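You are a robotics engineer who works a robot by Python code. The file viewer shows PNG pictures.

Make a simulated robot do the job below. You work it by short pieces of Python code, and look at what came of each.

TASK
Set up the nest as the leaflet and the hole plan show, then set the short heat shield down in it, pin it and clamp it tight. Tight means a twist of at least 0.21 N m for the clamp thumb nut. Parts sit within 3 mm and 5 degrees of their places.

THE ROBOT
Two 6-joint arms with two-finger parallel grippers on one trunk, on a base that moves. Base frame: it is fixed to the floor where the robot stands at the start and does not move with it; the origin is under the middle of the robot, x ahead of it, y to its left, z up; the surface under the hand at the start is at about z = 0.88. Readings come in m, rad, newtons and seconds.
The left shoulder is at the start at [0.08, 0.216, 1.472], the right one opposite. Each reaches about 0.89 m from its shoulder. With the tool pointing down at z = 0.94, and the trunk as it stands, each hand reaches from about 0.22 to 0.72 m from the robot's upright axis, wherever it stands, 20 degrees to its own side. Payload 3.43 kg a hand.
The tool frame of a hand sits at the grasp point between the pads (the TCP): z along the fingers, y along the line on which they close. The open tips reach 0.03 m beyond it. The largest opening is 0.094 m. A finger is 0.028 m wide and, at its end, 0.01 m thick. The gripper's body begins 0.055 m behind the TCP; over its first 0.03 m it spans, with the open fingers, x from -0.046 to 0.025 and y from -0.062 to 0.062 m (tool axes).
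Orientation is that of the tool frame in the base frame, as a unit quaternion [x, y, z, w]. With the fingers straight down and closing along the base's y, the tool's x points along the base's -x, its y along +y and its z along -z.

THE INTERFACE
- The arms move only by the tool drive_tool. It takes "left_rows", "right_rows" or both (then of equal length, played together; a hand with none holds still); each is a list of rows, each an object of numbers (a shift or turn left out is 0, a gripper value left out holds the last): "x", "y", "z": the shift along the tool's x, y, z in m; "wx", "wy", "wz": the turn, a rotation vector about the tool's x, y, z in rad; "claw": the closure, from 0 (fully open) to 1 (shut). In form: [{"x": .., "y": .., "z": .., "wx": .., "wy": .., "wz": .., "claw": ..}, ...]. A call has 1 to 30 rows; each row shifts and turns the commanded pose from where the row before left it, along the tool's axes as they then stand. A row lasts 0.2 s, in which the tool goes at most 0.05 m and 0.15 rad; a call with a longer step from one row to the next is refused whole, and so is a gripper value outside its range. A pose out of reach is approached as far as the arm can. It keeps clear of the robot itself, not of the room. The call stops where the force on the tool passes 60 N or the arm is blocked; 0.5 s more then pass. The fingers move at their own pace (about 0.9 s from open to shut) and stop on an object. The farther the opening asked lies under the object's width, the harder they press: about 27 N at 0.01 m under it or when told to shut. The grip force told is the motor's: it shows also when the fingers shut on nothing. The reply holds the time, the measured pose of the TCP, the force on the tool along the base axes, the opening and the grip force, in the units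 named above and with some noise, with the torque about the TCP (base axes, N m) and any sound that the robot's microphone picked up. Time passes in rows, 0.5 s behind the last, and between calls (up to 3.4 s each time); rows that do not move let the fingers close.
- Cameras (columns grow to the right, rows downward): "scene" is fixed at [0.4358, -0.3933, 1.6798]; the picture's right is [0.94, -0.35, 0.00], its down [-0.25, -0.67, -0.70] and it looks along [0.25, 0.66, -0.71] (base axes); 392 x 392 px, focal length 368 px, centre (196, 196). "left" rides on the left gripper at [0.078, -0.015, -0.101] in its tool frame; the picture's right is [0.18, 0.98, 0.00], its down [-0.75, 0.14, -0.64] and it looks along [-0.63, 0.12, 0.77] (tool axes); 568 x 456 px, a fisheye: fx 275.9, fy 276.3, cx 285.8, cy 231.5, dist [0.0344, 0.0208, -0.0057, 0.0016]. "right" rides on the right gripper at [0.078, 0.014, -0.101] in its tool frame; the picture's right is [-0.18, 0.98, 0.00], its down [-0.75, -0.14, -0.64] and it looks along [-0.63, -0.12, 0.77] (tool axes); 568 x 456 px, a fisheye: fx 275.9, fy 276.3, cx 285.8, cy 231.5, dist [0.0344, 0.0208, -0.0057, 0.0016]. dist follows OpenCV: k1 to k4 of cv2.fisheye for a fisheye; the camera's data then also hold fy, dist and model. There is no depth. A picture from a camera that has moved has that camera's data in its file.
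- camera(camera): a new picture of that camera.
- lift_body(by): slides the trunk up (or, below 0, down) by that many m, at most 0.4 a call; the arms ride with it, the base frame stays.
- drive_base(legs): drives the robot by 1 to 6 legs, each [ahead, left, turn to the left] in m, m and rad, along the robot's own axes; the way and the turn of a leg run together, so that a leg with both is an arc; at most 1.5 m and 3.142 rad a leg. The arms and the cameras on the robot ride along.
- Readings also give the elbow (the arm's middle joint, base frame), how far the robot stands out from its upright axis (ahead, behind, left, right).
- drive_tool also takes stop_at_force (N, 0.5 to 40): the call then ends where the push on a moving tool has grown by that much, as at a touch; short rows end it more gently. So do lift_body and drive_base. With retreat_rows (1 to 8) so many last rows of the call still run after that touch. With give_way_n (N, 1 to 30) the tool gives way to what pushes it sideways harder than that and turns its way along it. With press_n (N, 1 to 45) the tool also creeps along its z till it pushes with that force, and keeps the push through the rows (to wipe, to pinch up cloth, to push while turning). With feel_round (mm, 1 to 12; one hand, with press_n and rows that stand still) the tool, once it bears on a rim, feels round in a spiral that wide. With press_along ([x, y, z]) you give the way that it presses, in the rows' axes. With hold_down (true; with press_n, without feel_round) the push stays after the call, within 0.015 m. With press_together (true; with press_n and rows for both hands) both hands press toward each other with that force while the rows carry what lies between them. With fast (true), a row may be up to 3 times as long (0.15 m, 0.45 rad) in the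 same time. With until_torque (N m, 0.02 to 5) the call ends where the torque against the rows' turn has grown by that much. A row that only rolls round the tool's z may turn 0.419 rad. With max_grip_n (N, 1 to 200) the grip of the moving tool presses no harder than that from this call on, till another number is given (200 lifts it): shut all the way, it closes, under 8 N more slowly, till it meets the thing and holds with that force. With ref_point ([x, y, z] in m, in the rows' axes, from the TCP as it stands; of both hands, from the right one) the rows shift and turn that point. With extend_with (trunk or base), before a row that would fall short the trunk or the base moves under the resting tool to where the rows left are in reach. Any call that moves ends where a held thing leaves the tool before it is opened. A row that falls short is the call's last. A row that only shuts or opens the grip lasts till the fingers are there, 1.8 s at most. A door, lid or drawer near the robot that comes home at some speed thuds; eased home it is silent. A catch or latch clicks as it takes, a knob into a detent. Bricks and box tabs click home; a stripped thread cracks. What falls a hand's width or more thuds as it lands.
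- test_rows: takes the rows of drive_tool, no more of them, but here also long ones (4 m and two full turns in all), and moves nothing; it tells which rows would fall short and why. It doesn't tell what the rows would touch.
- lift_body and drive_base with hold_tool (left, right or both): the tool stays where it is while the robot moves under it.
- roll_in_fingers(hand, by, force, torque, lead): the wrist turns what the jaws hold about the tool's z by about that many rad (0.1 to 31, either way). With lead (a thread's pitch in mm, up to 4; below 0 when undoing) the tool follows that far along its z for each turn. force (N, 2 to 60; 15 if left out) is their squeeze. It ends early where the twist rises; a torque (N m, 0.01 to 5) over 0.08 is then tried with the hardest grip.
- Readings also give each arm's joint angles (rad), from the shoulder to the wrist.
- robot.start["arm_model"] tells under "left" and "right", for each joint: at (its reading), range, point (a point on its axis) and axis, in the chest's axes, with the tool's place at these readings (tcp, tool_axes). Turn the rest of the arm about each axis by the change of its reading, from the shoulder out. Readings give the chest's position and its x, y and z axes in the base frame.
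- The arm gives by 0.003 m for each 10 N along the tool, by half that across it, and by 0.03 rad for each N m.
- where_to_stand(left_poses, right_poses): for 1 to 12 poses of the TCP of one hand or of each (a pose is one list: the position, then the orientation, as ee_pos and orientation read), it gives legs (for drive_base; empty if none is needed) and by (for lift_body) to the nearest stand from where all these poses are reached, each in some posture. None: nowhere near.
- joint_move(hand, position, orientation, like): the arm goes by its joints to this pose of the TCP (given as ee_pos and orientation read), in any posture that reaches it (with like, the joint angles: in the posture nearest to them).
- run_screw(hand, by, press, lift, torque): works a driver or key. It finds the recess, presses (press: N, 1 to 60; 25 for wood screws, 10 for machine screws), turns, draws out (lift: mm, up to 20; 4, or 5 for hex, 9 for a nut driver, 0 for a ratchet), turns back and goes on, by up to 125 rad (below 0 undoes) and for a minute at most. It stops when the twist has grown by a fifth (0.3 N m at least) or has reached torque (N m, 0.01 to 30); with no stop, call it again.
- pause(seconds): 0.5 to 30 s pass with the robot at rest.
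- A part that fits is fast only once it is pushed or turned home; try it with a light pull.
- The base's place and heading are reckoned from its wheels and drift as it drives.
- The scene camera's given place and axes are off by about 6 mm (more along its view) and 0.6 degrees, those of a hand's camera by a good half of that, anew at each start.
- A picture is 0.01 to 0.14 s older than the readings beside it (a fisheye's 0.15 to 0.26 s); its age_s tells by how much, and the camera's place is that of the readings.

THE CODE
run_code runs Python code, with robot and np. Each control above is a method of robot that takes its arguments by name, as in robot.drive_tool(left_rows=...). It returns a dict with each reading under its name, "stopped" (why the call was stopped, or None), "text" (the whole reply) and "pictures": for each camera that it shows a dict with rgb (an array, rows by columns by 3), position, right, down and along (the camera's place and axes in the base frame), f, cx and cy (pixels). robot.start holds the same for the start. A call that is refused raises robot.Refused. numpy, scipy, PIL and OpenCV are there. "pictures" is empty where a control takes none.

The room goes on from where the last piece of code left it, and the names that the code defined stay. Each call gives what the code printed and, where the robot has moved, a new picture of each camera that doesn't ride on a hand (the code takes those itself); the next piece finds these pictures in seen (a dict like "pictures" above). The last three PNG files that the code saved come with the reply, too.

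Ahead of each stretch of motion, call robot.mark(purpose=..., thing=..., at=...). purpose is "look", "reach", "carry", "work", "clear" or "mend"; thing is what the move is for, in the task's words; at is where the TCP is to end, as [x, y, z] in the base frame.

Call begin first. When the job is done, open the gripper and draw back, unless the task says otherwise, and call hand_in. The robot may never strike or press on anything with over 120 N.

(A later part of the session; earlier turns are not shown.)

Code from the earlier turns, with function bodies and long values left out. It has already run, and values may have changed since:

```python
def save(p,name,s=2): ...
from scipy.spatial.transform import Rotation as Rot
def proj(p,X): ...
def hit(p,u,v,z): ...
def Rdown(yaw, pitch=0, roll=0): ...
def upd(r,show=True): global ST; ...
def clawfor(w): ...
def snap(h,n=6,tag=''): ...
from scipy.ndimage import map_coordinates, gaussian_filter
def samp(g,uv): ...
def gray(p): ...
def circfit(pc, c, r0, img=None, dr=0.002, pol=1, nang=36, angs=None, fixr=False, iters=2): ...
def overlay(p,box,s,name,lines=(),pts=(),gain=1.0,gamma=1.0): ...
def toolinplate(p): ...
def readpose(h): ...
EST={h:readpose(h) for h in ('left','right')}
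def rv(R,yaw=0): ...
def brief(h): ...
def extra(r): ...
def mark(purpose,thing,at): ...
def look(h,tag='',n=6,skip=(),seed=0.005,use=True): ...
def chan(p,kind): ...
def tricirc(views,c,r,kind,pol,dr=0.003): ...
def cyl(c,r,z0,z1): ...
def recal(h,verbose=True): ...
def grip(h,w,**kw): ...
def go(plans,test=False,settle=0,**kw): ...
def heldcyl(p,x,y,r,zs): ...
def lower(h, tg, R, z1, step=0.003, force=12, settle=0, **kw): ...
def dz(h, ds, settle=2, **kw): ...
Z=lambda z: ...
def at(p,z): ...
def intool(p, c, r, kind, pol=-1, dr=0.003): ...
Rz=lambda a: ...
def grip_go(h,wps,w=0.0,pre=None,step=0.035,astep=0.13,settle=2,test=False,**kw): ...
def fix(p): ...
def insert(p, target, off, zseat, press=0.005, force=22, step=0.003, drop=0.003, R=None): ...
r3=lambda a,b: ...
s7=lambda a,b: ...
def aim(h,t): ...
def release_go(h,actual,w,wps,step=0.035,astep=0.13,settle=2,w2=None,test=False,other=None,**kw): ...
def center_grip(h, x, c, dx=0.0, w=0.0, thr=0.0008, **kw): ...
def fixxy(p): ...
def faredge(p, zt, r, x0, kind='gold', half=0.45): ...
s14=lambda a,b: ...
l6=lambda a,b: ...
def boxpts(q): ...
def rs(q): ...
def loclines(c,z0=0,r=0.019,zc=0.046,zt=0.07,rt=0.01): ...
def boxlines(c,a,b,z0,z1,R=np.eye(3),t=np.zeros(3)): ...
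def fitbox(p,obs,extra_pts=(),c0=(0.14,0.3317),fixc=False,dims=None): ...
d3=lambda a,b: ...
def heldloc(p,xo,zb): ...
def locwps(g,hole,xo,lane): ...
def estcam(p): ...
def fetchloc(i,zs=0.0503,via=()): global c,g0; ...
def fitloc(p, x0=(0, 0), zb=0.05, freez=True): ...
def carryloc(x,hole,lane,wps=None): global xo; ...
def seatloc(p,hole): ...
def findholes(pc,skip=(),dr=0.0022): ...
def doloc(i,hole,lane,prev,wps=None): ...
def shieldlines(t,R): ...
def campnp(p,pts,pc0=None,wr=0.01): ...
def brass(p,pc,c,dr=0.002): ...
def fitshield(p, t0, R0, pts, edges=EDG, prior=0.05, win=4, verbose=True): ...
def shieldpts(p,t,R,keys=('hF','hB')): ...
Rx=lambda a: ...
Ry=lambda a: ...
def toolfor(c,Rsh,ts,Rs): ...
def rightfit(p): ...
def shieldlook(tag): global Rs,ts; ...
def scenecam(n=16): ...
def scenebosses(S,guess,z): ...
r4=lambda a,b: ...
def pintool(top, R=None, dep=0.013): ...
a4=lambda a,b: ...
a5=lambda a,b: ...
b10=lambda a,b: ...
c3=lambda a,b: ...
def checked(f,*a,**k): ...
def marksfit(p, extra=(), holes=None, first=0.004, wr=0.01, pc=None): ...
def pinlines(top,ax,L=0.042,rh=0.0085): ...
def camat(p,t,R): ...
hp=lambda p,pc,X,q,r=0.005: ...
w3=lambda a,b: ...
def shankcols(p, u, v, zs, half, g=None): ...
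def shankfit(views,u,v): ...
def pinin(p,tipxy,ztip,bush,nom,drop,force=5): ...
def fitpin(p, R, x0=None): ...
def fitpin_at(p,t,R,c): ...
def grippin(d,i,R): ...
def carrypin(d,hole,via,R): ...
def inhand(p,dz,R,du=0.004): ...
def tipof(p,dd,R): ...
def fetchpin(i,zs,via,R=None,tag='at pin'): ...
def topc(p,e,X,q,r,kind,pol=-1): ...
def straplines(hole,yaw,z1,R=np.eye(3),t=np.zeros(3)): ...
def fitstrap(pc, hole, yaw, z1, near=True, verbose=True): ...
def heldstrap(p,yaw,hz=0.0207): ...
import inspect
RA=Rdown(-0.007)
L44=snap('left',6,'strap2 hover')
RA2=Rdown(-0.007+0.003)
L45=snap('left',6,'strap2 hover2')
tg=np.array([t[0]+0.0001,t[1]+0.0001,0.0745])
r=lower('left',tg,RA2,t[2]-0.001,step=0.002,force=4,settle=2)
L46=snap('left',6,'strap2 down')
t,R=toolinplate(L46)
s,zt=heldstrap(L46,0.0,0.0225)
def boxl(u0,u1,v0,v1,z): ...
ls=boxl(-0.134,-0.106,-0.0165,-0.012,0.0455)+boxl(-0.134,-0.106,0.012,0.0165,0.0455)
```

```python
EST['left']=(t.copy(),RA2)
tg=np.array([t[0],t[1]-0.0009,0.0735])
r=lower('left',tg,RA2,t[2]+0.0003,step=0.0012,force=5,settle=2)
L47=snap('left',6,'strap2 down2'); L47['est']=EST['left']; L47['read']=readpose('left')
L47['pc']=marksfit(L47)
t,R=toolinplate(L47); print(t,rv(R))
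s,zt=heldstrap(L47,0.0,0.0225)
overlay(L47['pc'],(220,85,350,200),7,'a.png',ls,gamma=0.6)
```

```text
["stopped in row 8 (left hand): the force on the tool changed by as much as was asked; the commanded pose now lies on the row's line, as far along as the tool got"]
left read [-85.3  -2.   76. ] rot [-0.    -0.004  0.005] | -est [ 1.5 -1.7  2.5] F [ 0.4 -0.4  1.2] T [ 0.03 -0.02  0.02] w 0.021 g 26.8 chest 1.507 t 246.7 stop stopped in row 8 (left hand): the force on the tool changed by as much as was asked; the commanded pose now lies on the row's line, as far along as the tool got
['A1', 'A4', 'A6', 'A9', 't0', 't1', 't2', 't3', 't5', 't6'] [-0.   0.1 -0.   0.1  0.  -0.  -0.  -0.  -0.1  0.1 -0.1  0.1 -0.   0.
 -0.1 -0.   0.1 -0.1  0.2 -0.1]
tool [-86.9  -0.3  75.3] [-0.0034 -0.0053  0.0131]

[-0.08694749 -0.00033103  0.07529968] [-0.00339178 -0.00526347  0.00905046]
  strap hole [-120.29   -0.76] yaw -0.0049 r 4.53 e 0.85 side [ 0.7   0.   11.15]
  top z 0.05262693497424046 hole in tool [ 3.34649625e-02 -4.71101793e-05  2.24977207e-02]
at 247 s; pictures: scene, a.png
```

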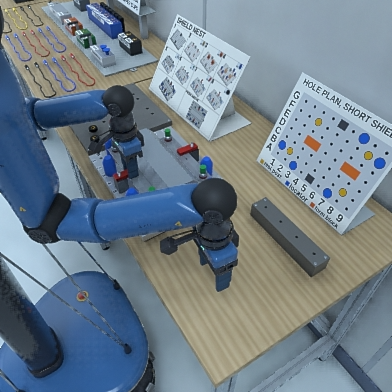

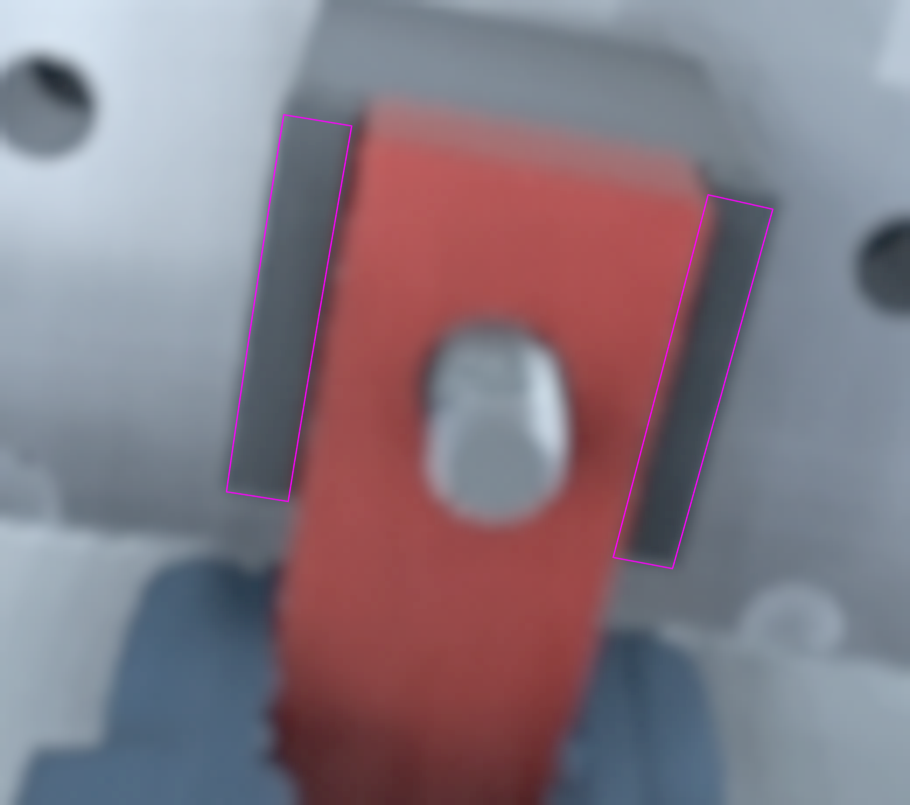

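```python
sc=scenecam()
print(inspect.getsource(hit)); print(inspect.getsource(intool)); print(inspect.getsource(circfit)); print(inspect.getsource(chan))
for px in [(160,113),(207,141),(258,163),(340,234)]:
    print(px,hit(sc,px,-0.031).round(3))
overlay(L44['pc'],(500,160,568,240),10,'a.png',cyl([-0.0988,0.2666],0.016,-0.012,0.0047)+cyl([-0.0823,0.3237],0.016,-0.012,0.0047),gamma=0.6)
overlay(sc,(80,20,300,240),4,'b.png',[],gamma=0.9)
```

```text
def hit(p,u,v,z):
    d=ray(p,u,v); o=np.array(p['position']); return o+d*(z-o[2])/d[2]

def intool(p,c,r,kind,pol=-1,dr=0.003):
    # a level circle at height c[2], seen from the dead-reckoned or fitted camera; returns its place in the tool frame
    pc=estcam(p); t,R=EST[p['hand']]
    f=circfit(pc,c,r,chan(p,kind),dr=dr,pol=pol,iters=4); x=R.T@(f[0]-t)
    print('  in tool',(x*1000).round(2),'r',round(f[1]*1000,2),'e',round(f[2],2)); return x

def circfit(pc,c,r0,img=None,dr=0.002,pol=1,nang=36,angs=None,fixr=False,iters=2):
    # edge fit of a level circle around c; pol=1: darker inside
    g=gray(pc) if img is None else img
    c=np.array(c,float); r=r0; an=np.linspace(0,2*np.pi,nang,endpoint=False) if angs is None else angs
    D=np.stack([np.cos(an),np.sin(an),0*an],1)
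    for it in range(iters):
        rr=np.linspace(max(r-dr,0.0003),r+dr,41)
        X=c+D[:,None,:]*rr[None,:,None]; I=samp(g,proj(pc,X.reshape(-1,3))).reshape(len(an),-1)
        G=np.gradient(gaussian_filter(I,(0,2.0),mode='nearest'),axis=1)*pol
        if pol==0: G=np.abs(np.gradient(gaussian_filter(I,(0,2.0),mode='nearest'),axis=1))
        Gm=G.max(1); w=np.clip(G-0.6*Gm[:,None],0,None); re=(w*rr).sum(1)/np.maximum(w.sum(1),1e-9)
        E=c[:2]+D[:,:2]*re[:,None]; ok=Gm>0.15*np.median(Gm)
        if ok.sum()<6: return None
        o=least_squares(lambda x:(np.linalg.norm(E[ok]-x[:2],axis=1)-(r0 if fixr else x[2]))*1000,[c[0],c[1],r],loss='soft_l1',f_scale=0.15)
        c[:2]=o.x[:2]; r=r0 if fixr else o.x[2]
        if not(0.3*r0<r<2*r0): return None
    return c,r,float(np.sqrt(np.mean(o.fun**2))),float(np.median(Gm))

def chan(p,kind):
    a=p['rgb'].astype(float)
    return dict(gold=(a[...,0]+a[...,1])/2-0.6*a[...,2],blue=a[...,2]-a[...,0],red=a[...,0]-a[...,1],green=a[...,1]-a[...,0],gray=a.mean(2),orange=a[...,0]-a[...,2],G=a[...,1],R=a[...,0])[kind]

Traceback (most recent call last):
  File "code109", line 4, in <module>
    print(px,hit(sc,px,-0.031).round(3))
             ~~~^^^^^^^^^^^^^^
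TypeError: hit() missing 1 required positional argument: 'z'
at 247 s; pictures: none, as the robot has not moved
```

```python
for px in [(160,113),(207,141),(258,163),(340,234)]:
    print(px,hit(sc,*px,-0.031).round(3))
overlay(L44['pc'],(500,160,568,240),10,'a.png',cyl([-0.0988,0.2666],0.016,-0.012,0.0047)+cyl([-0.0823,0.3237],0.016,-0.012,0.0047),gamma=0.6)
overlay(sc,(80,20,300,240),4,'b.png',[],gamma=0.9)
```

```text
(160, 113) [ 0.179  0.324 -0.031]
(207, 141) [ 0.234  0.086 -0.031]
(258, 163) [ 0.31  -0.099 -0.031]
(340, 234) [ 0.312 -0.445 -0.031]
at 247 s; pictures: a.png, b.png
```

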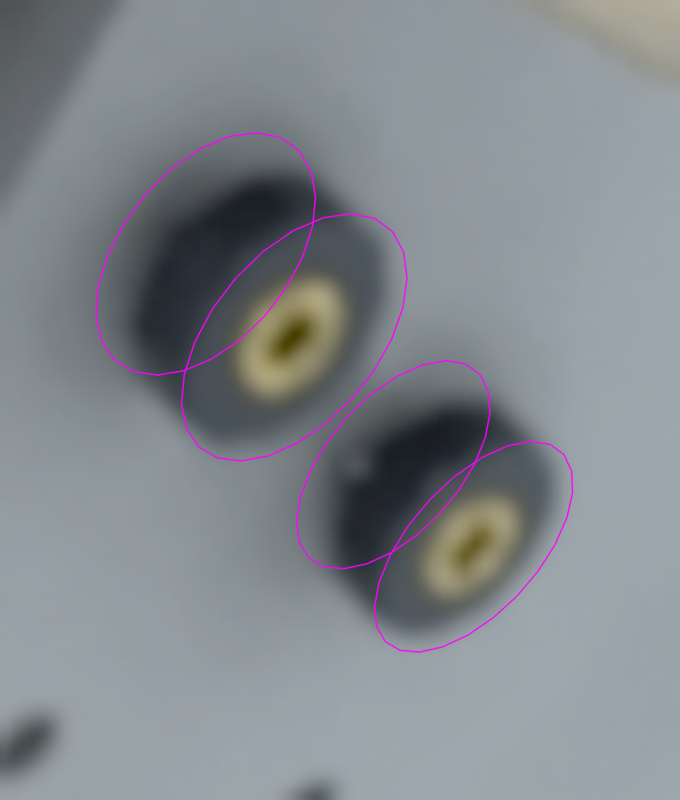

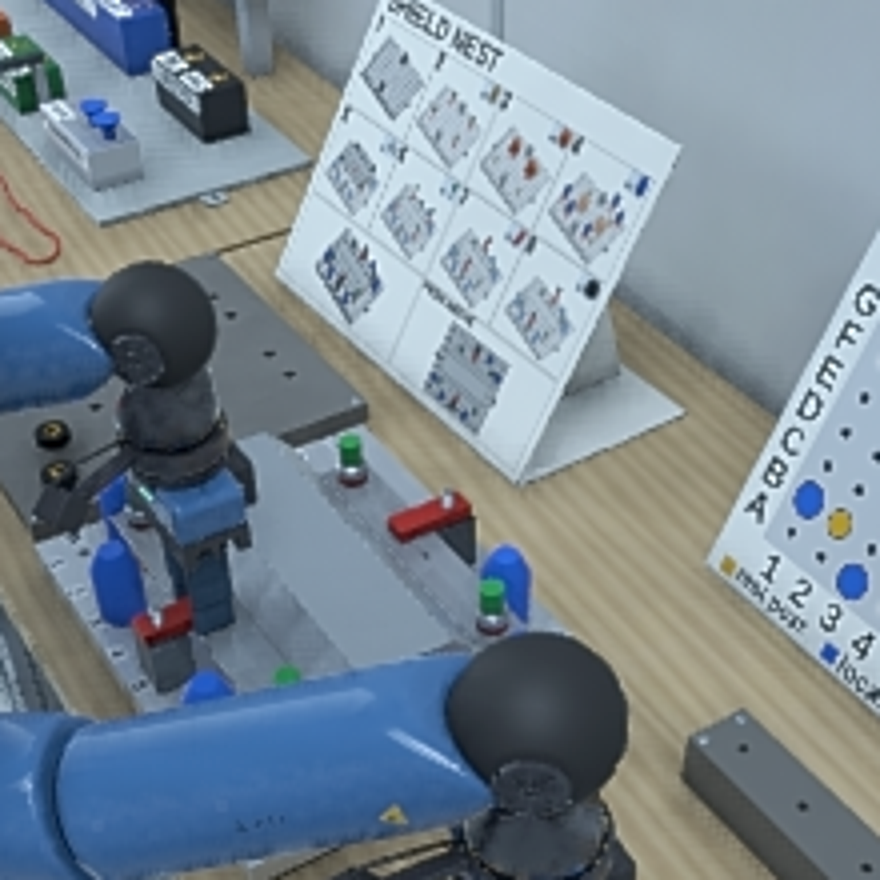

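```python
EST['left']=(t.copy(),RA2)
N1=np.array([-0.0988,0.2666]); N2=np.array([-0.0823,0.3237])
RN=Rdown(-0.15)
hv=at(N1,0.058)
wps=[(np.array([t[0],0.0,0.105]),RA2),(np.array([-0.089,0.06,0.123]),Rdown(-0.03)),(np.array([-0.094,0.17,0.122]),Rdown(-0.1)),(np.array([-0.098,0.25,0.095]),RN),(hv,RN)]
mark('reach','clamp thumb nut',at(N1,0.026))
r=checked(release_go,'left',t[2],0.036,wps,step=0.035,w2=0.05)
L48=snap('left',6,'nut1 hover'); L48['est']=EST['left']; L48['read']=readpose('left')
L48['pc']=marksfit(L48)
t,R=toolinplate(L48); print(t,rv(R))
save(L48,'b.png')
overlay(L48['pc'],(200,90,400,290),4,'a.png',cyl(N1,0.014,-0.012,0.003)+cyl(N2,0.014,-0.012,0.003),gamma=0.6)
```

```text
left read [-100.2  262.3   58.6] rot [ 0.002  0.002 -0.139] | -est [-1.4 -4.3  0.6] F [-0.6 -0.1  0.6] T [ 0.02 -0.    0.  ] w 0.0499 g 0.1 chest 1.5071 t 250.1 stop None
['A1', 'A2', 'B3', 'C1', 't3', 't4', 't5', 't6', 't7', 't8'] [-0.2 -0.   0.  -0.1  0.2  0.1 -0.   0.3 -0.3  0.2 -0.2  0.2  0.2 -0.4
  0.  -0.2  0.1 -0.1  0.1 -0. ]
tool [-99.8 266.5  57.1] [-0.0069 -0.0015  0.0115]

[-0.099823    0.26654042  0.05708558] [-0.00676477 -0.00203038 -0.13845725]
at 250 s; pictures: scene, b.png, a.png
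```

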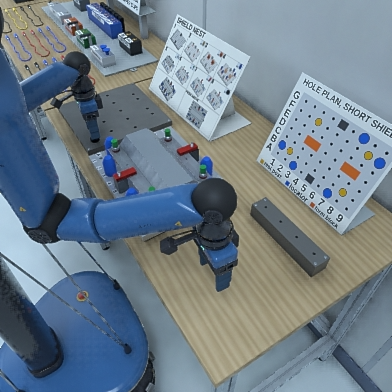

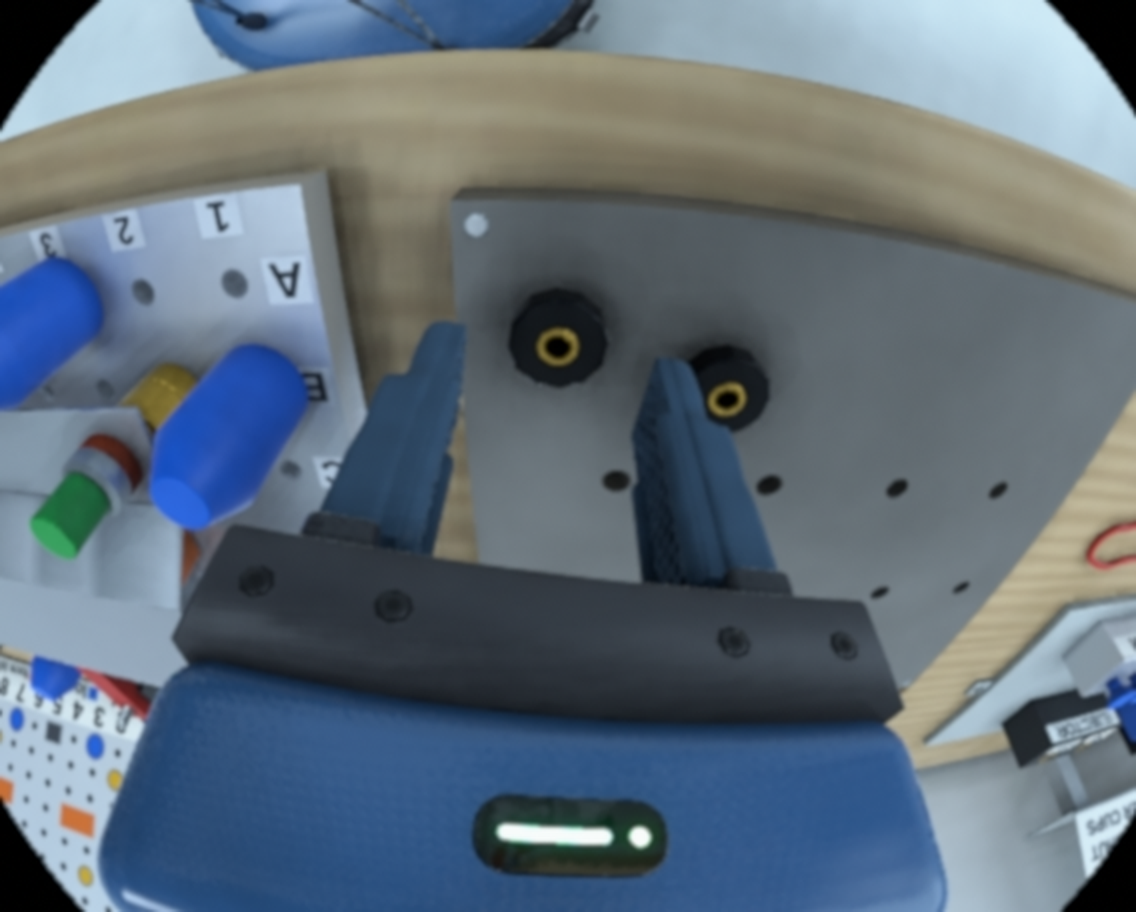

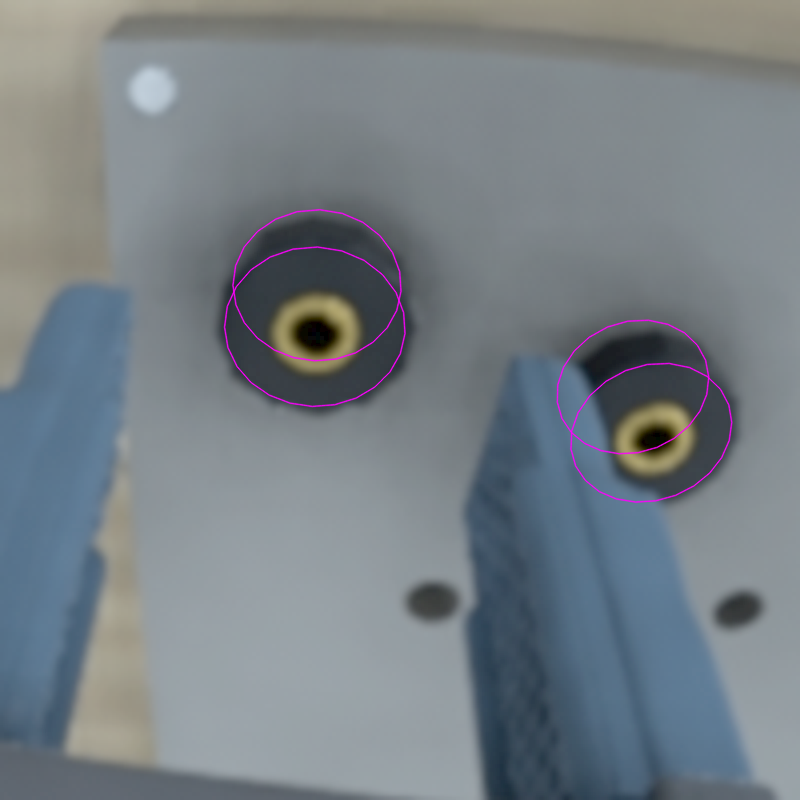

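```python
for zz in (0.002,0.003,0.004,0.005):
    out=[]
    for P in (L44,L45,L47,L48):
        f=circfit(P['pc'],at(N1,zz),0.0064,chan(P,'gold'),dr=0.003,pol=-1,iters=4)
        out.append(None if f is None else (f[0][:2]*1000).round(1).tolist()+[round(f[1]*1000,2)])
    print(zz,out)
overlay(L48['pc'],(245,135,313,203),12,'a.png',[],gamma=0.45)
f=circfit(L48['pc'],at(N1,0.004),0.0064,chan(L48,'gold'),dr=0.003,pol=-1,iters=4); c=f[0]
an=np.linspace(0,2*np.pi,144,endpoint=False); rr=np.linspace(0.011,0.019,65); g=gray(L48['pc'])
D=np.stack([np.cos(an),np.sin(an),0*an],1); I=samp(g,proj(L48['pc'],(c+D[:,None]*rr[None,:,None]).reshape(-1,3))).reshape(144,-1)
G=np.gradient(gaussian_filter(I,(0,2)),axis=1); w=np.clip(G-0.6*G.max(1)[:,None],0,None); re=(w*rr).sum(1)/w.sum(1)
sel=np.cos(an)>0.0
print((re[sel]*1000).round(1))
for k in (8,10,12,14,16):
    A=np.c_[np.ones(sel.sum()),np.cos(an[sel]),np.sin(an[sel]),np.cos(k*an[sel]),np.sin(k*an[sel])]; x=np.linalg.lstsq(A,re[sel],rcond=None)[0]; print(k,(x*1000).round(2),'peak at',np.arctan2(x[4],x[3])/k)
```

```text
0.002 [[-97.9, 269.5, np.float64(7.54)], [-97.7, 269.6, np.float64(7.47)], [-97.8, 269.9, np.float64(7.55)], [-97.5, 266.8, np.float64(6.65)]]
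0.003 [[-98.2, 268.1, np.float64(7.5)], [-98.1, 268.2, np.float64(7.44)], [-98.2, 268.3, np.float64(7.51)], [-98.0, 266.8, np.float64(6.61)]]
0.004 [[-98.6, 266.7, np.float64(7.47)], [-98.4, 266.8, np.float64(7.4)], [-98.6, 266.7, np.float64(7.46)], [-98.5, 266.8, np.float64(6.56)]]
0.005 [[-98.9, 265.3, np.float64(7.43)], [-98.8, 265.3, np.float64(7.36)], [-99.0, 265.0, np.float64(7.42)], [-99.1, 266.9, np.float64(6.52)]]
[14.7 14.8 14.8 14.7 14.6 14.5 14.3 14.1 14.  13.9 14.  14.2 14.5 14.8
 14.9 14.8 14.6 14.5 14.5 14.4 14.4 14.4 14.6 14.7 14.9 14.9 15.  15.1
 15.1 15.  14.8 14.7 14.7 14.8 14.8 14.8 14.9 15.3 15.2 15.  14.9 14.8
 14.7 14.7 14.6 14.7 14.8 15.  15.3 15.2 15.1 14.9 14.7 14.7 14.5 14.3
 14.2 14.3 14.3 14.4 14.5 14.5 14.4 14.2 14.1 14.  14.  14.1 14.3 14.4
 14.4 14.6]
8 [15.07 -0.7  -0.04  0.07 -0.05] peak at -0.08162314425175493
10 [15.07 -0.72 -0.03  0.09  0.04] peak at 0.038169858692261915
12 [ 1.506e+01 -7.000e-01 -1.000e-02  1.600e-01  2.100e-01] peak at 0.077312930006967
14 [15.07 -0.71 -0.03 -0.02 -0.04] peak at -0.14608636165019465
16 [15.07 -0.71 -0.03 -0.05 -0.  ] peak at -0.19175942999934903
at 250 s; pictures: a.png
```

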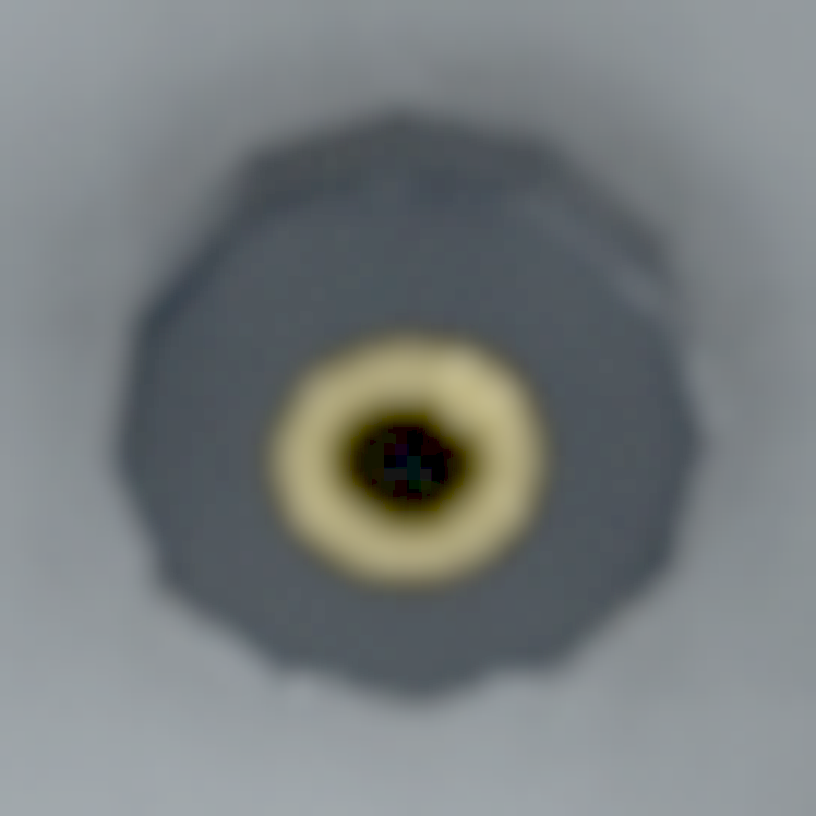

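```python
N1=np.array([-0.0985,0.2668])
EST['left']=(t.copy(),RN)
RN1=Rdown(-0.195)
tg=at(N1,0.026)-RN1@np.array([0,0.0006,0])
r=go({'left':dict(wps=[(np.array([tg[0],tg[1],0.04]),RN1),(tg,RN1)],step=0.016,claw=clawfor(0.042))},settle=2)
L49=snap('left',6,'nut1 down'); L49['est']=EST['left']; L49['read']=readpose('left')
L49['pc']=marksfit(L49)
t,R=toolinplate(L49); print(t,rv(R))
f=circfit(L49['pc'],at(N1,0.004),0.0064,chan(L49,'gold'),dr=0.003,pol=-1,iters=4); print(f,R.T@(f[0]-t))
overlay(L49['pc'],(180,110,400,330),4,'a.png',cyl(f[0][:2],0.014,-0.012,0.004),gamma=0.6)
```

```text
left read [-99.3 263.3  27.3] rot [-0.002 -0.002 -0.185] | -est [-0.7 -3.   1.3] F [-0.3  0.1 -0.1] T [-0.01  0.01 -0.03] w 0.042 g 0.0 chest 1.5071 t 251.1 stop None
['A1', 'A2', 'B3', 't3', 't4', 't6', 't7', 't8'] [-0.1  0.1  0.  -0.   0.1  0.  -0.4  0.2 -0.2  0.2  0.1 -0.1  0.1 -0.1
  0.2 -0.2]
tool [-98.4 266.3  27.1] [-0.0082 -0.005   0.0108]

[-0.09841224  0.26633447  0.02711446] [-0.00765599 -0.00578642 -0.18415944]
(array([-0.09855108,  0.26670125,  0.004     ]), np.float64(0.006501537417907012), 0.09145635530223739, 5.438855731323702) [0.00035289 0.00049882 0.02310971]
at 251 s; pictures: scene, a.png
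```

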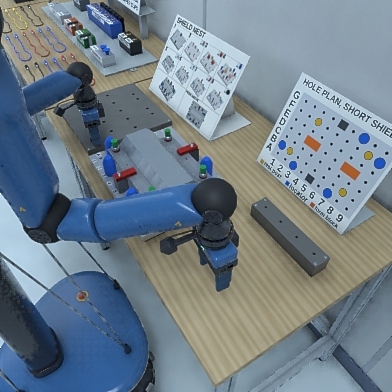

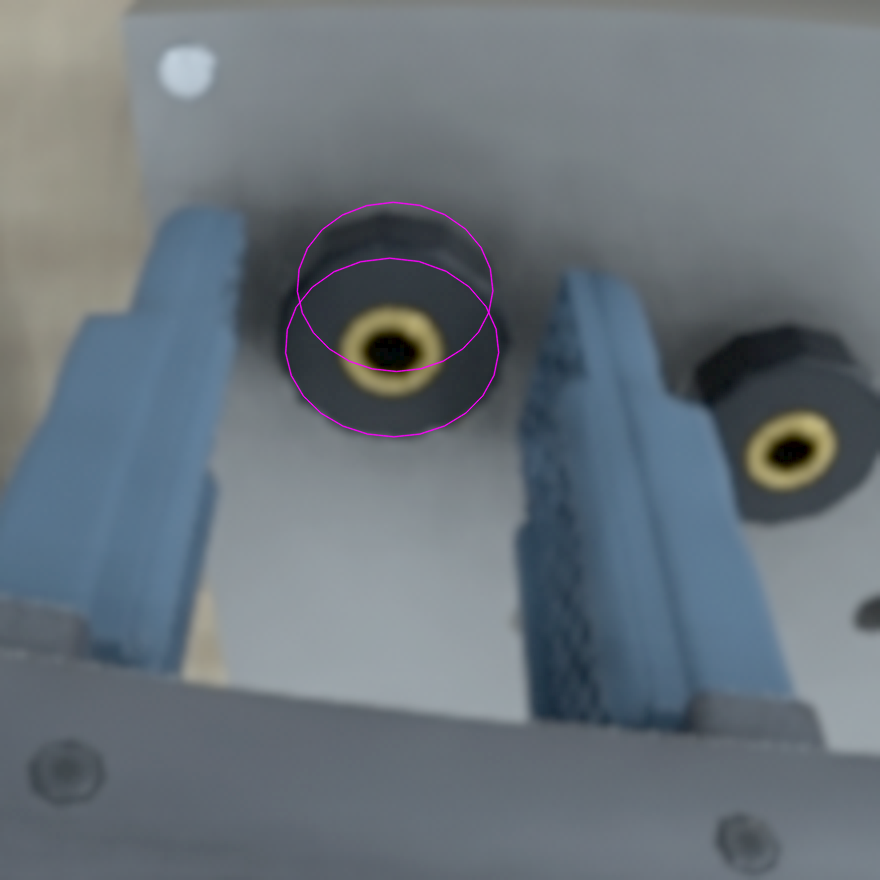

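```python
r=upd(robot.drive_tool(left_rows=[dict(x=0.0003,z=0.0012),dict(claw=1.0),dict(x=0.0),dict(x=0.0)]),False); extra(r)
EST['left']=(t+R@np.array([0.0003,0,0.0012]),RN1); brief('left')
L50=snap('left',6,'nut1 gripped'); L50['est']=EST['left']; L50['read']=readpose('left')
L50['pc']=marksfit(L50)
t,R=toolinplate(L50); print(t,rv(R))
f=circfit(L50['pc'],at(N1,0.004),0.0064,chan(L50,'gold'),dr=0.003,pol=-1,iters=4); print(f,R.T@(f[0]-t))
overlay(L50['pc'],(180,110,400,330),4,'a.png',cyl(f[0][:2],0.014,-0.012,0.004),gamma=0.6)
```

```text
left read [-99.8 264.2  25.9] rot [-0.002 -0.004 -0.185] | -est [-1.1 -2.2 -0. ] F [-0.3  0.1  0.3] T [ 0.03  0.   -0.01] w 0.0299 g 26.8 chest 1.5071 t 252.4 stop None
['A1', 'A2', 'B3', 't3', 't4', 't6', 't7', 't8'] [-0.1  0.  -0.  -0.1  0.2  0.1 -0.4  0.2 -0.2  0.2  0.1 -0.2  0.1 -0.1
  0.1 -0.1]
tool [-98.3 266.5  25.5] [-0.0066 -0.005   0.0137]

[-0.09827829  0.26646632  0.02549066] [-0.00606812 -0.00562186 -0.18125357]
(array([-0.0983371 ,  0.26653645,  0.004     ]), np.float64(0.0065448091670888865), 0.11196300322717731, 4.648791181506141) [0.00020243 0.00017716 0.02148917]
at 252 s; pictures: scene, a.png
```

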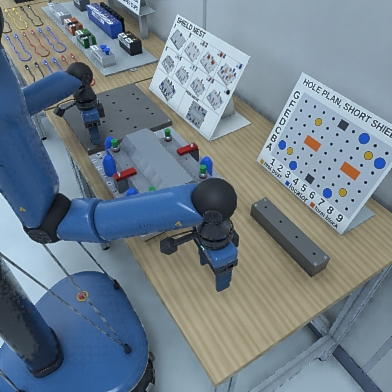

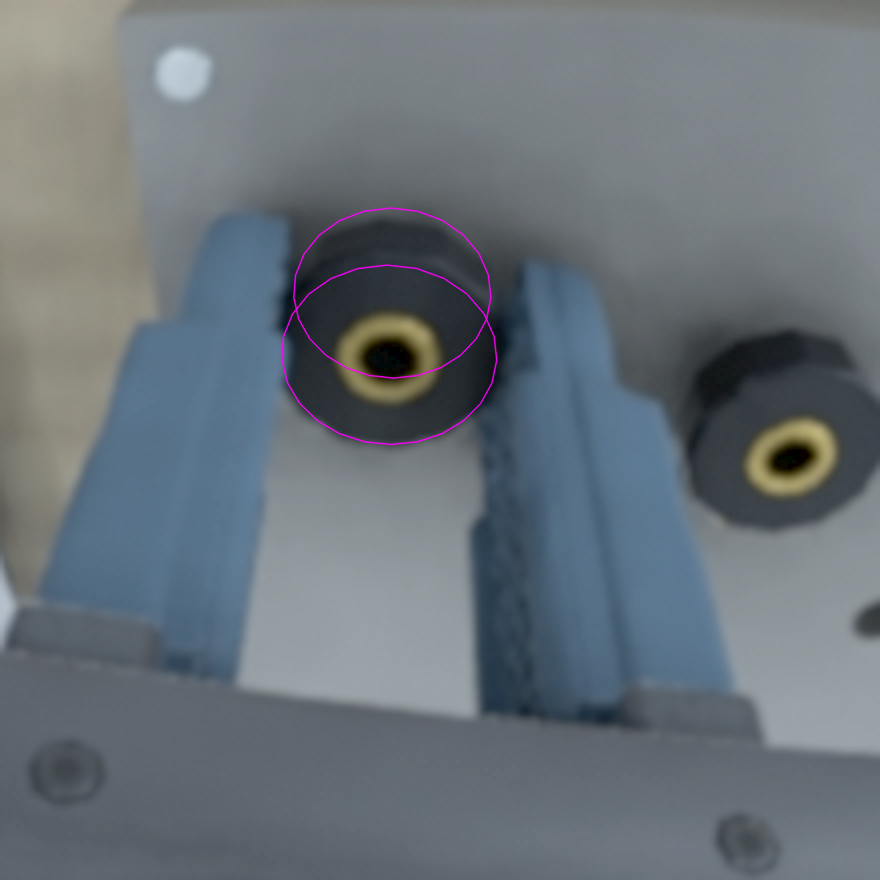

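```python
EST['left']=(t.copy(),RN1)
RG=Rdown(0.7)
hv=np.array([0.12,0.0,0.110])
wps=[(np.array([-0.096,0.263,0.06]),RN1),(np.array([-0.055,0.215,0.117]),Rdown(0.0)),(np.array([0.04,0.10,0.128]),Rdown(0.4)),(np.array([0.11,0.012,0.123]),RG),(hv,RG)]
mark('carry','clamp thumb nut',[0.12,0,0.102])
r=checked(go,{'left':dict(wps=wps,step=0.04)},settle=2)
L51=snap('left',6,'nut1 hover G5'); L51['est']=EST['left']; L51['read']=readpose('left')
L51['pc']=marksfit(L51)
t,R=toolinplate(L51); print(t,rv(R))
def heldnut(p,hz=0.0215):
    t,R=toolinplate(p); X=t+R@[0,0,hz]; f=circfit(p['pc'],X,0.0065,chan(p,'gold'),dr=0.003,pol=-1,iters=4)
    b=f[0]+R@[0,0,0.016]
    print('  nut top',(f[0]*1000).round(2),'r',round(f[1]*1000,2),'e',round(f[2],2),'in tool',(R.T@(f[0]-t)*1000).round(2),'bottom',(b*1000).round(2)); return b
b=heldnut(L51)
save(L51,'b.png')
print([l for l in r['text'].split('\n') if 'allow' in l])
overlay(L51['pc'],(180,90,400,310),4,'a.png',cyl([0.12,0],0.004,0.053,0.0646)+straplines([0.12,0],np.pi,0.053),gamma=0.6)
```

```text
left read [120.   -1.1 111.9] rot [-0.005 -0.008  0.71 ] | -est [ 0.  -1.1  1.9] F [-0.3 -0.3 -0.9] T [ 0.01 -0.01 -0.02] w 0.0299 g 27.3 chest 1.5071 t 255.4 stop None
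['G1', 'G2', 'G6', 'G8', 't0', 't1', 't2', 't5', 't6'] [ 0.1  0.1  0.  -0.   0.  -0.1 -0.   0.1 -0.1  0.  -0.2  0.1 -0.1 -0.
  0.1 -0.1  0.1 -0. ]
tool [120.4  -1.9 110.7] [ 0.0012 -0.0088  0.0144]

[ 0.12040849 -0.0019359   0.11068658] [-0.00196438 -0.00884872  0.71441358]
  nut top [120.44  -1.83  89.19] r 6.5 e 0.07 in tool [ 0.07  0.16 21.5 ] bottom [120.58  -1.82  73.19]
["left joints allow a turn about the tool's z of: [4.014, -1.745]"]
at 255 s; pictures: scene, b.png, a.png
```

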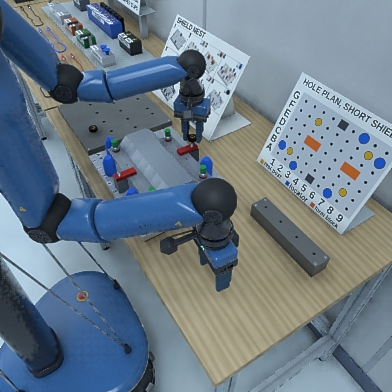

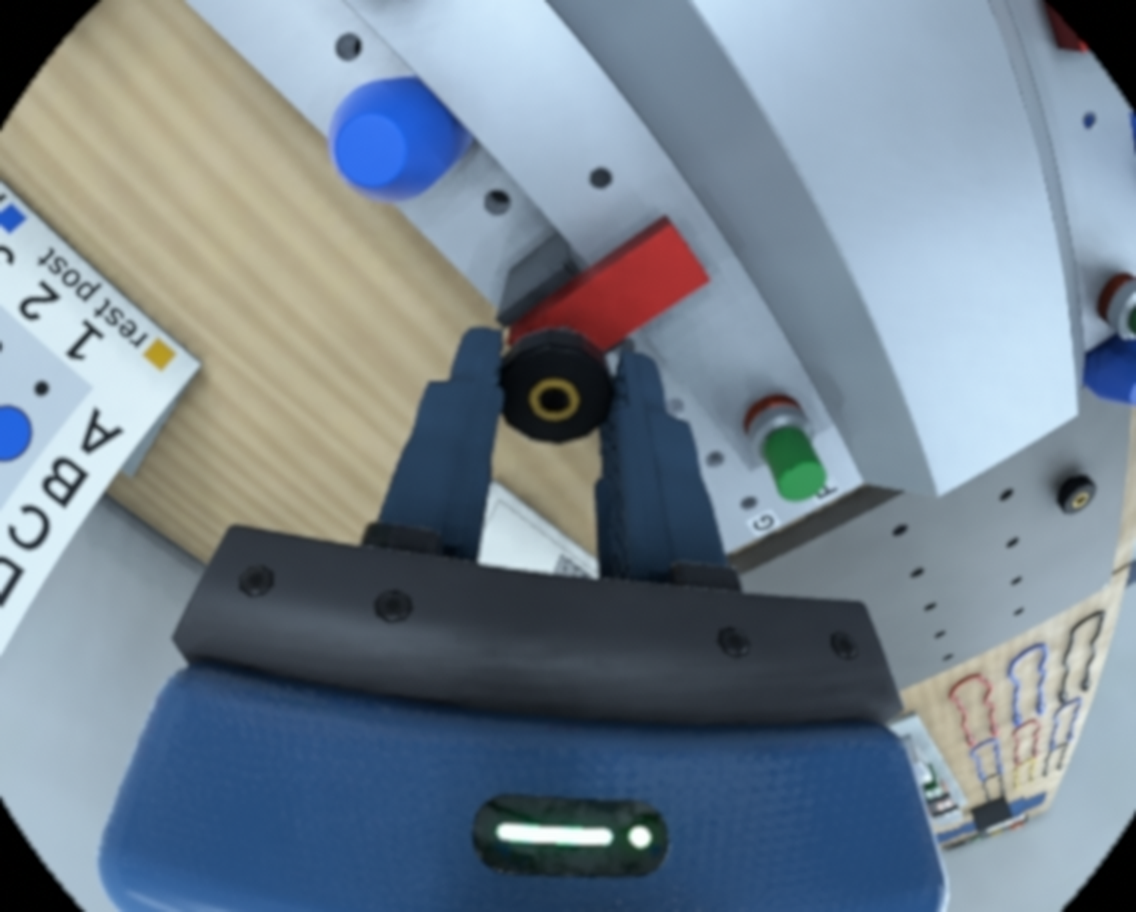

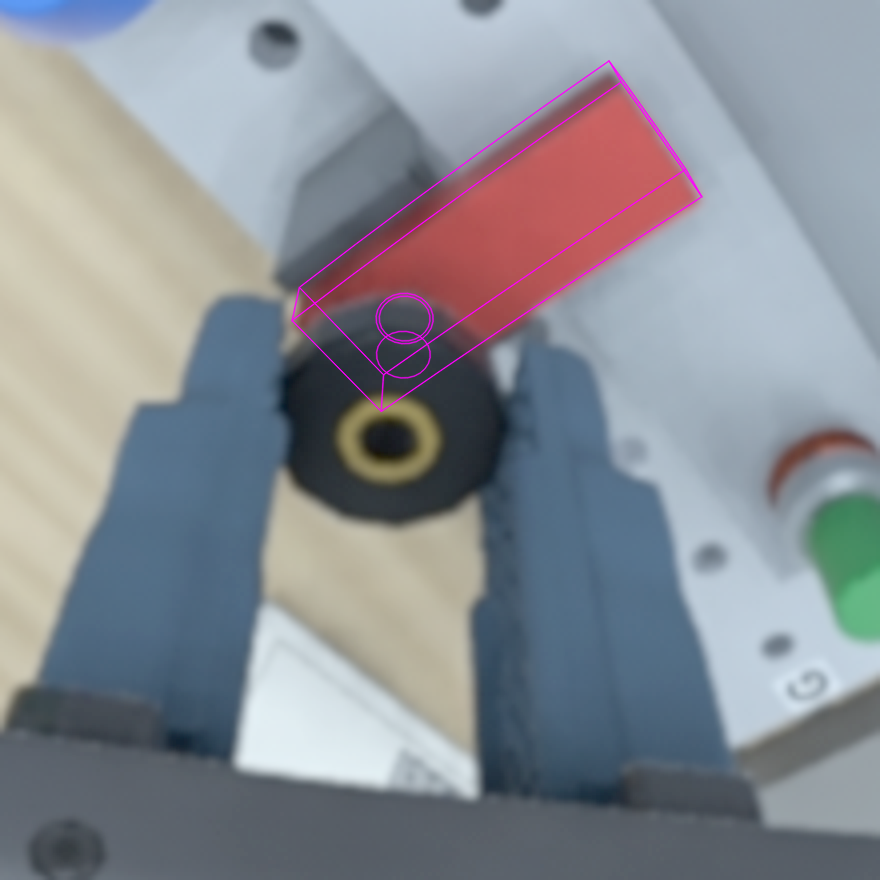

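```python
Ract=Rot.from_rotvec([-0.003,-0.007,0]).as_matrix()@RG
EST['left']=(t.copy(),Ract)
tg=np.array([0.12,-0.0001,0.1055])
r=go({'left':dict(wps=[(tg,RG)])},settle=2)
L52=snap('left',6,'nut1 hover2 G5'); L52['est']=EST['left']; L52['read']=readpose('left')
L52['pc']=marksfit(L52)
t,R=toolinplate(L52); print(t,rv(R))
b=heldnut(L52)
```

```text
left read [120.4   1.5 105.1] rot [ 0.004 -0.002  0.71 ] | -est [ 0.4  1.6 -0.4] F [-0.1 -0.3 -0.3] T [ 0.04  0.02 -0.01] w 0.0299 g 27.0 chest 1.507 t 256.0 stop None
['G1', 'G6', 'G8', 't0', 't1', 't2', 't5'] [ 0.   0.   0.1 -0.1 -0.   0.1 -0.1  0.  -0.1  0.1 -0.1 -0.   0.2 -0.1]
tool [120.4   0.2 106.3] [ 0.0033 -0.0027  0.0123]

[0.12041626 0.00022807 0.10626615] [ 0.00218425 -0.00374139  0.71233666]
  nut top [120.32   0.37  84.77] r 6.49 e 0.06 in tool [ 0.07  0.15 21.5 ] bottom [120.36   0.42  68.77]
at 256 s; pictures: scene
```

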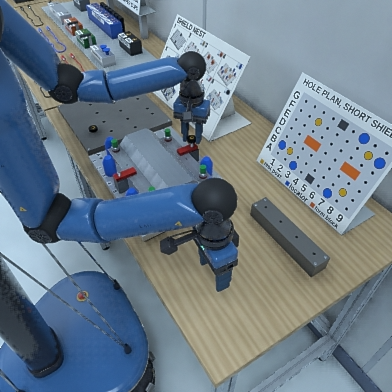

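```python
EST['left']=(t.copy(),RG)
tg=np.array([t[0]-0.0003,t[1]-0.0004,0.093])
r=lower('left',tg,RG,t[2]-0.0012,step=0.0012,force=3,settle=2)
L53=snap('left',6,'nut1 on G5'); L53['est']=EST['left']; L53['read']=readpose('left')
L53['pc']=marksfit(L53)
t,R=toolinplate(L53); print(t,rv(R))
b=heldnut(L53)
overlay(L53['pc'],(200,120,360,280),5,'a.png',[],gamma=0.6)
```

```text
["stopped in row 9 (left hand): the force on the tool changed by as much as was asked; the commanded pose now lies on the row's line, as far along as the tool got"]
left read [121.2   0.2  98.1] rot [0.   0.   0.71] | -est [1.1 0.4 5.1] F [ 1.1 -3.  -0.8] T [-0.1  -0.01  0.02] w 0.0299 g 27.3 chest 1.507 t 258.4 stop stopped in row 9 (left hand): the force on the tool changed by as much as was asked; the commanded pose now lies on the row's line, as far along as the tool got
['G1', 'G6', 'G8', 't0', 't1', 't5'] [ 0.1  0.   0.1 -0.1 -0.1  0.1 -0.1  0.  -0.2  0.1  0.2 -0.1]
tool [120.    0.   96.7] [ 0.0003 -0.005   0.0118]

[1.20028894e-01 3.12910124e-05 9.67069989e-02] [-0.00144201 -0.00486427  0.71180238]
  nut top [ 1.199e+02 -2.000e-02  7.521e+01] r 6.49 e 0.07 in tool [ 0.21  0.11 21.5 ] bottom [ 1.1998e+02 -1.0000e-02  5.9210e+01]
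at 258 s; pictures: scene, a.png
```

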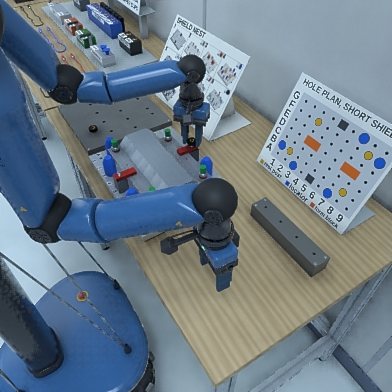

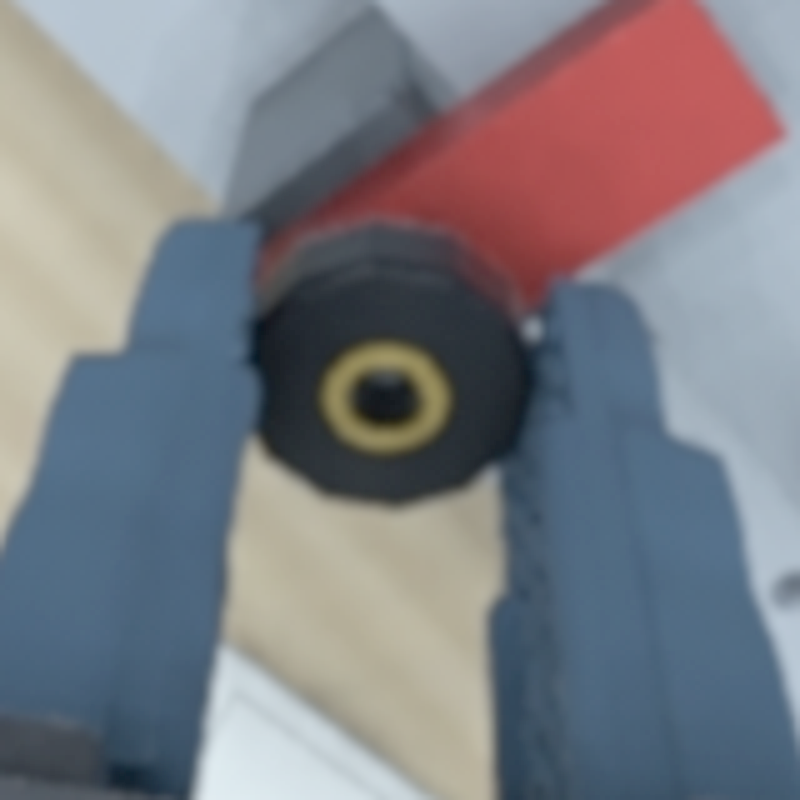

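```python
EST['left']=(t.copy(),RG)
tg=np.array([t[0]+0.00015,t[1]-0.00045,t[2]-0.0075])
r=lower('left',tg,RG,t[2]-0.0001,step=0.001,force=5,settle=2)
L54=snap('left',6,'nut1 on G5 b'); L54['est']=EST['left']; L54['read']=readpose('left')
L54['pc']=marksfit(L54)
t,R=toolinplate(L54); print(t,rv(R))
b=heldnut(L54)
overlay(L54['pc'],(200,120,360,280),5,'a.png',[],gamma=0.6)
```

```text
["stopped in row 6 (left hand): the force on the tool changed by as much as was asked; the commanded pose now lies on the row's line, as far along as the tool got"]
left read [120.8   1.7  97.7] rot [ 0.004 -0.     0.71 ] | -est [0.7 2.1 8.5] F [0.3 0.6 1.9] T [-0.02 -0.02  0.  ] w 0.0299 g 26.9 chest 1.5061 t 260.1 stop stopped in row 6 (left hand): the force on the tool changed by as much as was asked; the commanded pose now lies on the row's line, as far along as the tool got
['G1', 'G6', 'G8', 't0', 't1', 't5', 't6'] [ 0.   0.1  0.1 -0.1 -0.   0.1 -0.2  0.  -0.2  0.   0.1 -0.   0.1 -0.1]
tool [120.1   0.2  96.7] [ 0.0034 -0.0035  0.013 ]

[0.12009017 0.00020631 0.09672517] [ 0.00206313 -0.00455829  0.71300328]
  nut top [119.93   0.23  75.23] r 6.5 e 0.07 in tool [ 0.22  0.12 21.5 ] bottom [119.98   0.28  59.23]
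at 260 s; pictures: scene, a.png
```

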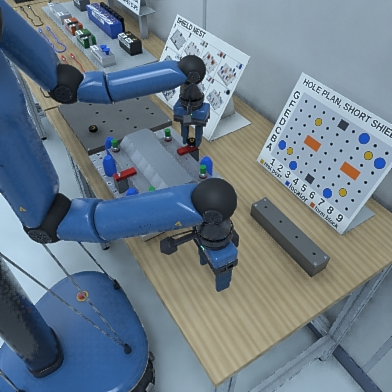

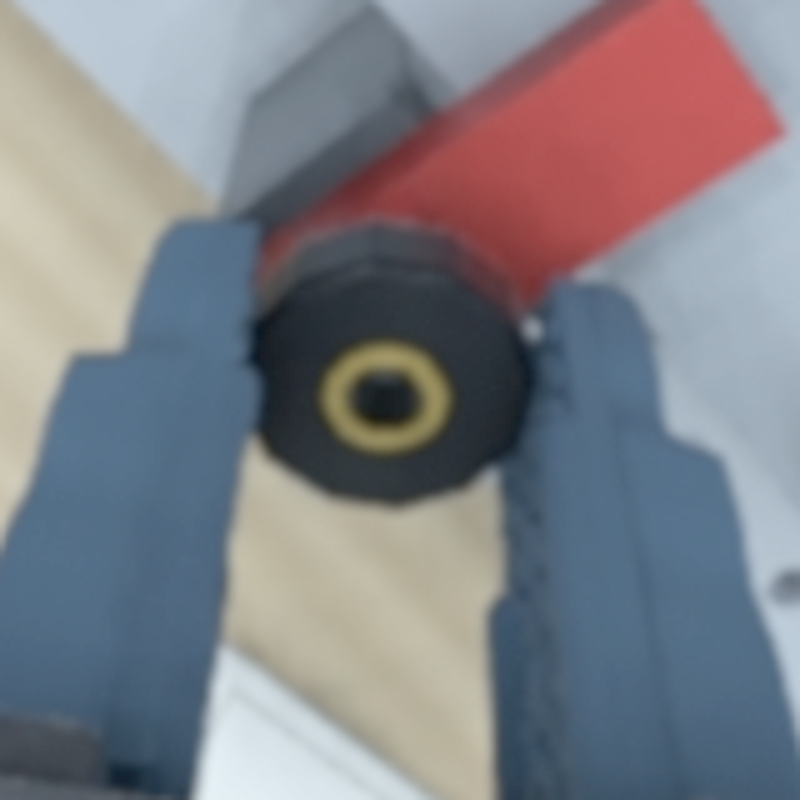

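```python
mark('work','clamp thumb nut',[0.12,0,0.0905])
r=upd(robot.roll_in_fingers(hand='left',by=9.4,force=15,torque=0.3,lead=1.25),False); print(r['text'])
pr,Rr=readpose('left'); print(pr,rv(Rr))
EST['left']=(pr-(L54['read'][0]-t),Rr)
```

```text
clock: 288.6
left_ee_pos: [0.731, 0.4524, 1.0022]
left_orientation: [0.89, 0.457, 0.002, -0.003]
left_contact_force: [-1.1, 0.6, -0.3]
left_mean force: [-0.32, 0.22, 0.09]
left_wrist_torque: [-0.02, 0.01, 0.01]
left_grip_width: 0.0472
left_grasp_force: 0.0
left_joint angles: [-0.429, 0.445, 0.0, 1.283, -0.007, -1.728, -1.979]
left_elbow: [0.4171, 0.5198, 1.195]
right_ee_pos: [0.6194, -0.003, 1.0211]
right_orientation: [-0.061, 0.998, 0.002, 0.019]
right_contact_force: [-1.1, -0.5, 0.1]
right_mean force: [-0.2, 0.12, -0.07]
right_wrist_torque: [0.0, -0.06, -0.01]
right_grip_width: 0.0597
right_grasp_force: 0.0
right_joint angles: [0.675, -0.066, 0.0, 2.021, 0.026, -1.923, -0.576]
right_elbow: [0.338, 0.1334, 1.1449]
trunk travel left (down, up): [-0.838, 0.002]
robot x, y, heading: [0.1964, 0.3332, 0.216]
stands out: [0.614, 0.351, 0.372, 0.47]
chest position: [0.2007, 0.3335, 1.5061]
chest axes: [[0.9774, 0.2115, -0.0002], [-0.2115, 0.9774, 0.0001], [0.0003, 0.0, 1.0]]
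fingers rolled: 9.407
strokes: 4
[ 0.11931652 -0.00108076  0.0942    ] [ 0.00595665  0.00713688 -2.407828  ]
at 289 s; pictures: scene
```

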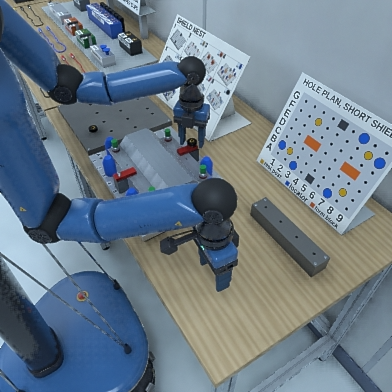

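```python
L55=snap('left',6,'nut1 after roll'); L55['est']=EST['left']; L55['read']=readpose('left')
L55['pc']=marksfit(L55)
t,R=toolinplate(L55); print(t,rv(R))
def nutz(p,c,z0):
    # height of the brass ring's top, given that it lies on the stud's axis
    z=z0
    for i in range(3):
        f=circfit(p['pc'],at(c,z),0.0065,chan(p,'gold'),dr=0.003,pol=-1,iters=4)
        o=np.array(p['pc']['position']); d=f[0]-o; k=(np.array(c)-o[:2])@d[:2]/(d[:2]@d[:2]); X=o+k*d; z=X[2]
    print('  nut top on axis',(X*1000).round(2),'r',round(f[1]*1000,2),'e',round(f[2],2)); return z
nutz(L54,[0.12,0],0.075); nutz(L53,[0.12,0],0.075); nutz(L55,[0.12,0],0.073)
save(L55,'b.png')
overlay(L55['pc'],(200,120,360,280),5,'a.png',straplines([0.12,0],np.pi,0.053),gamma=0.6)
```

```text
['E1', 'E2', 'F1', 'F2', 'G2', 'G3', 'G4'] [ 0.  -0.  -0.  -0.1  0.   0.1 -0.   0.  -0.1 -0.   0.1 -0.  -0.   0. ]
tool [121.5   0.8  94.1] [0.004  0.0019 0.0005]

[0.12152061 0.00077463 0.09414804] [ 0.005499    0.01284927 -2.40737265]
  nut top on axis [119.85   0.14  75.41] r 6.49 e 0.07
  nut top on axis [1.1995e+02 4.0000e-02 7.5090e+01] r 6.5 e 0.07
  nut top on axis [ 1.2008e+02 -7.0000e-02  7.3310e+01] r 6.4 e 0.11
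at 289 s; pictures: b.png, a.png
```

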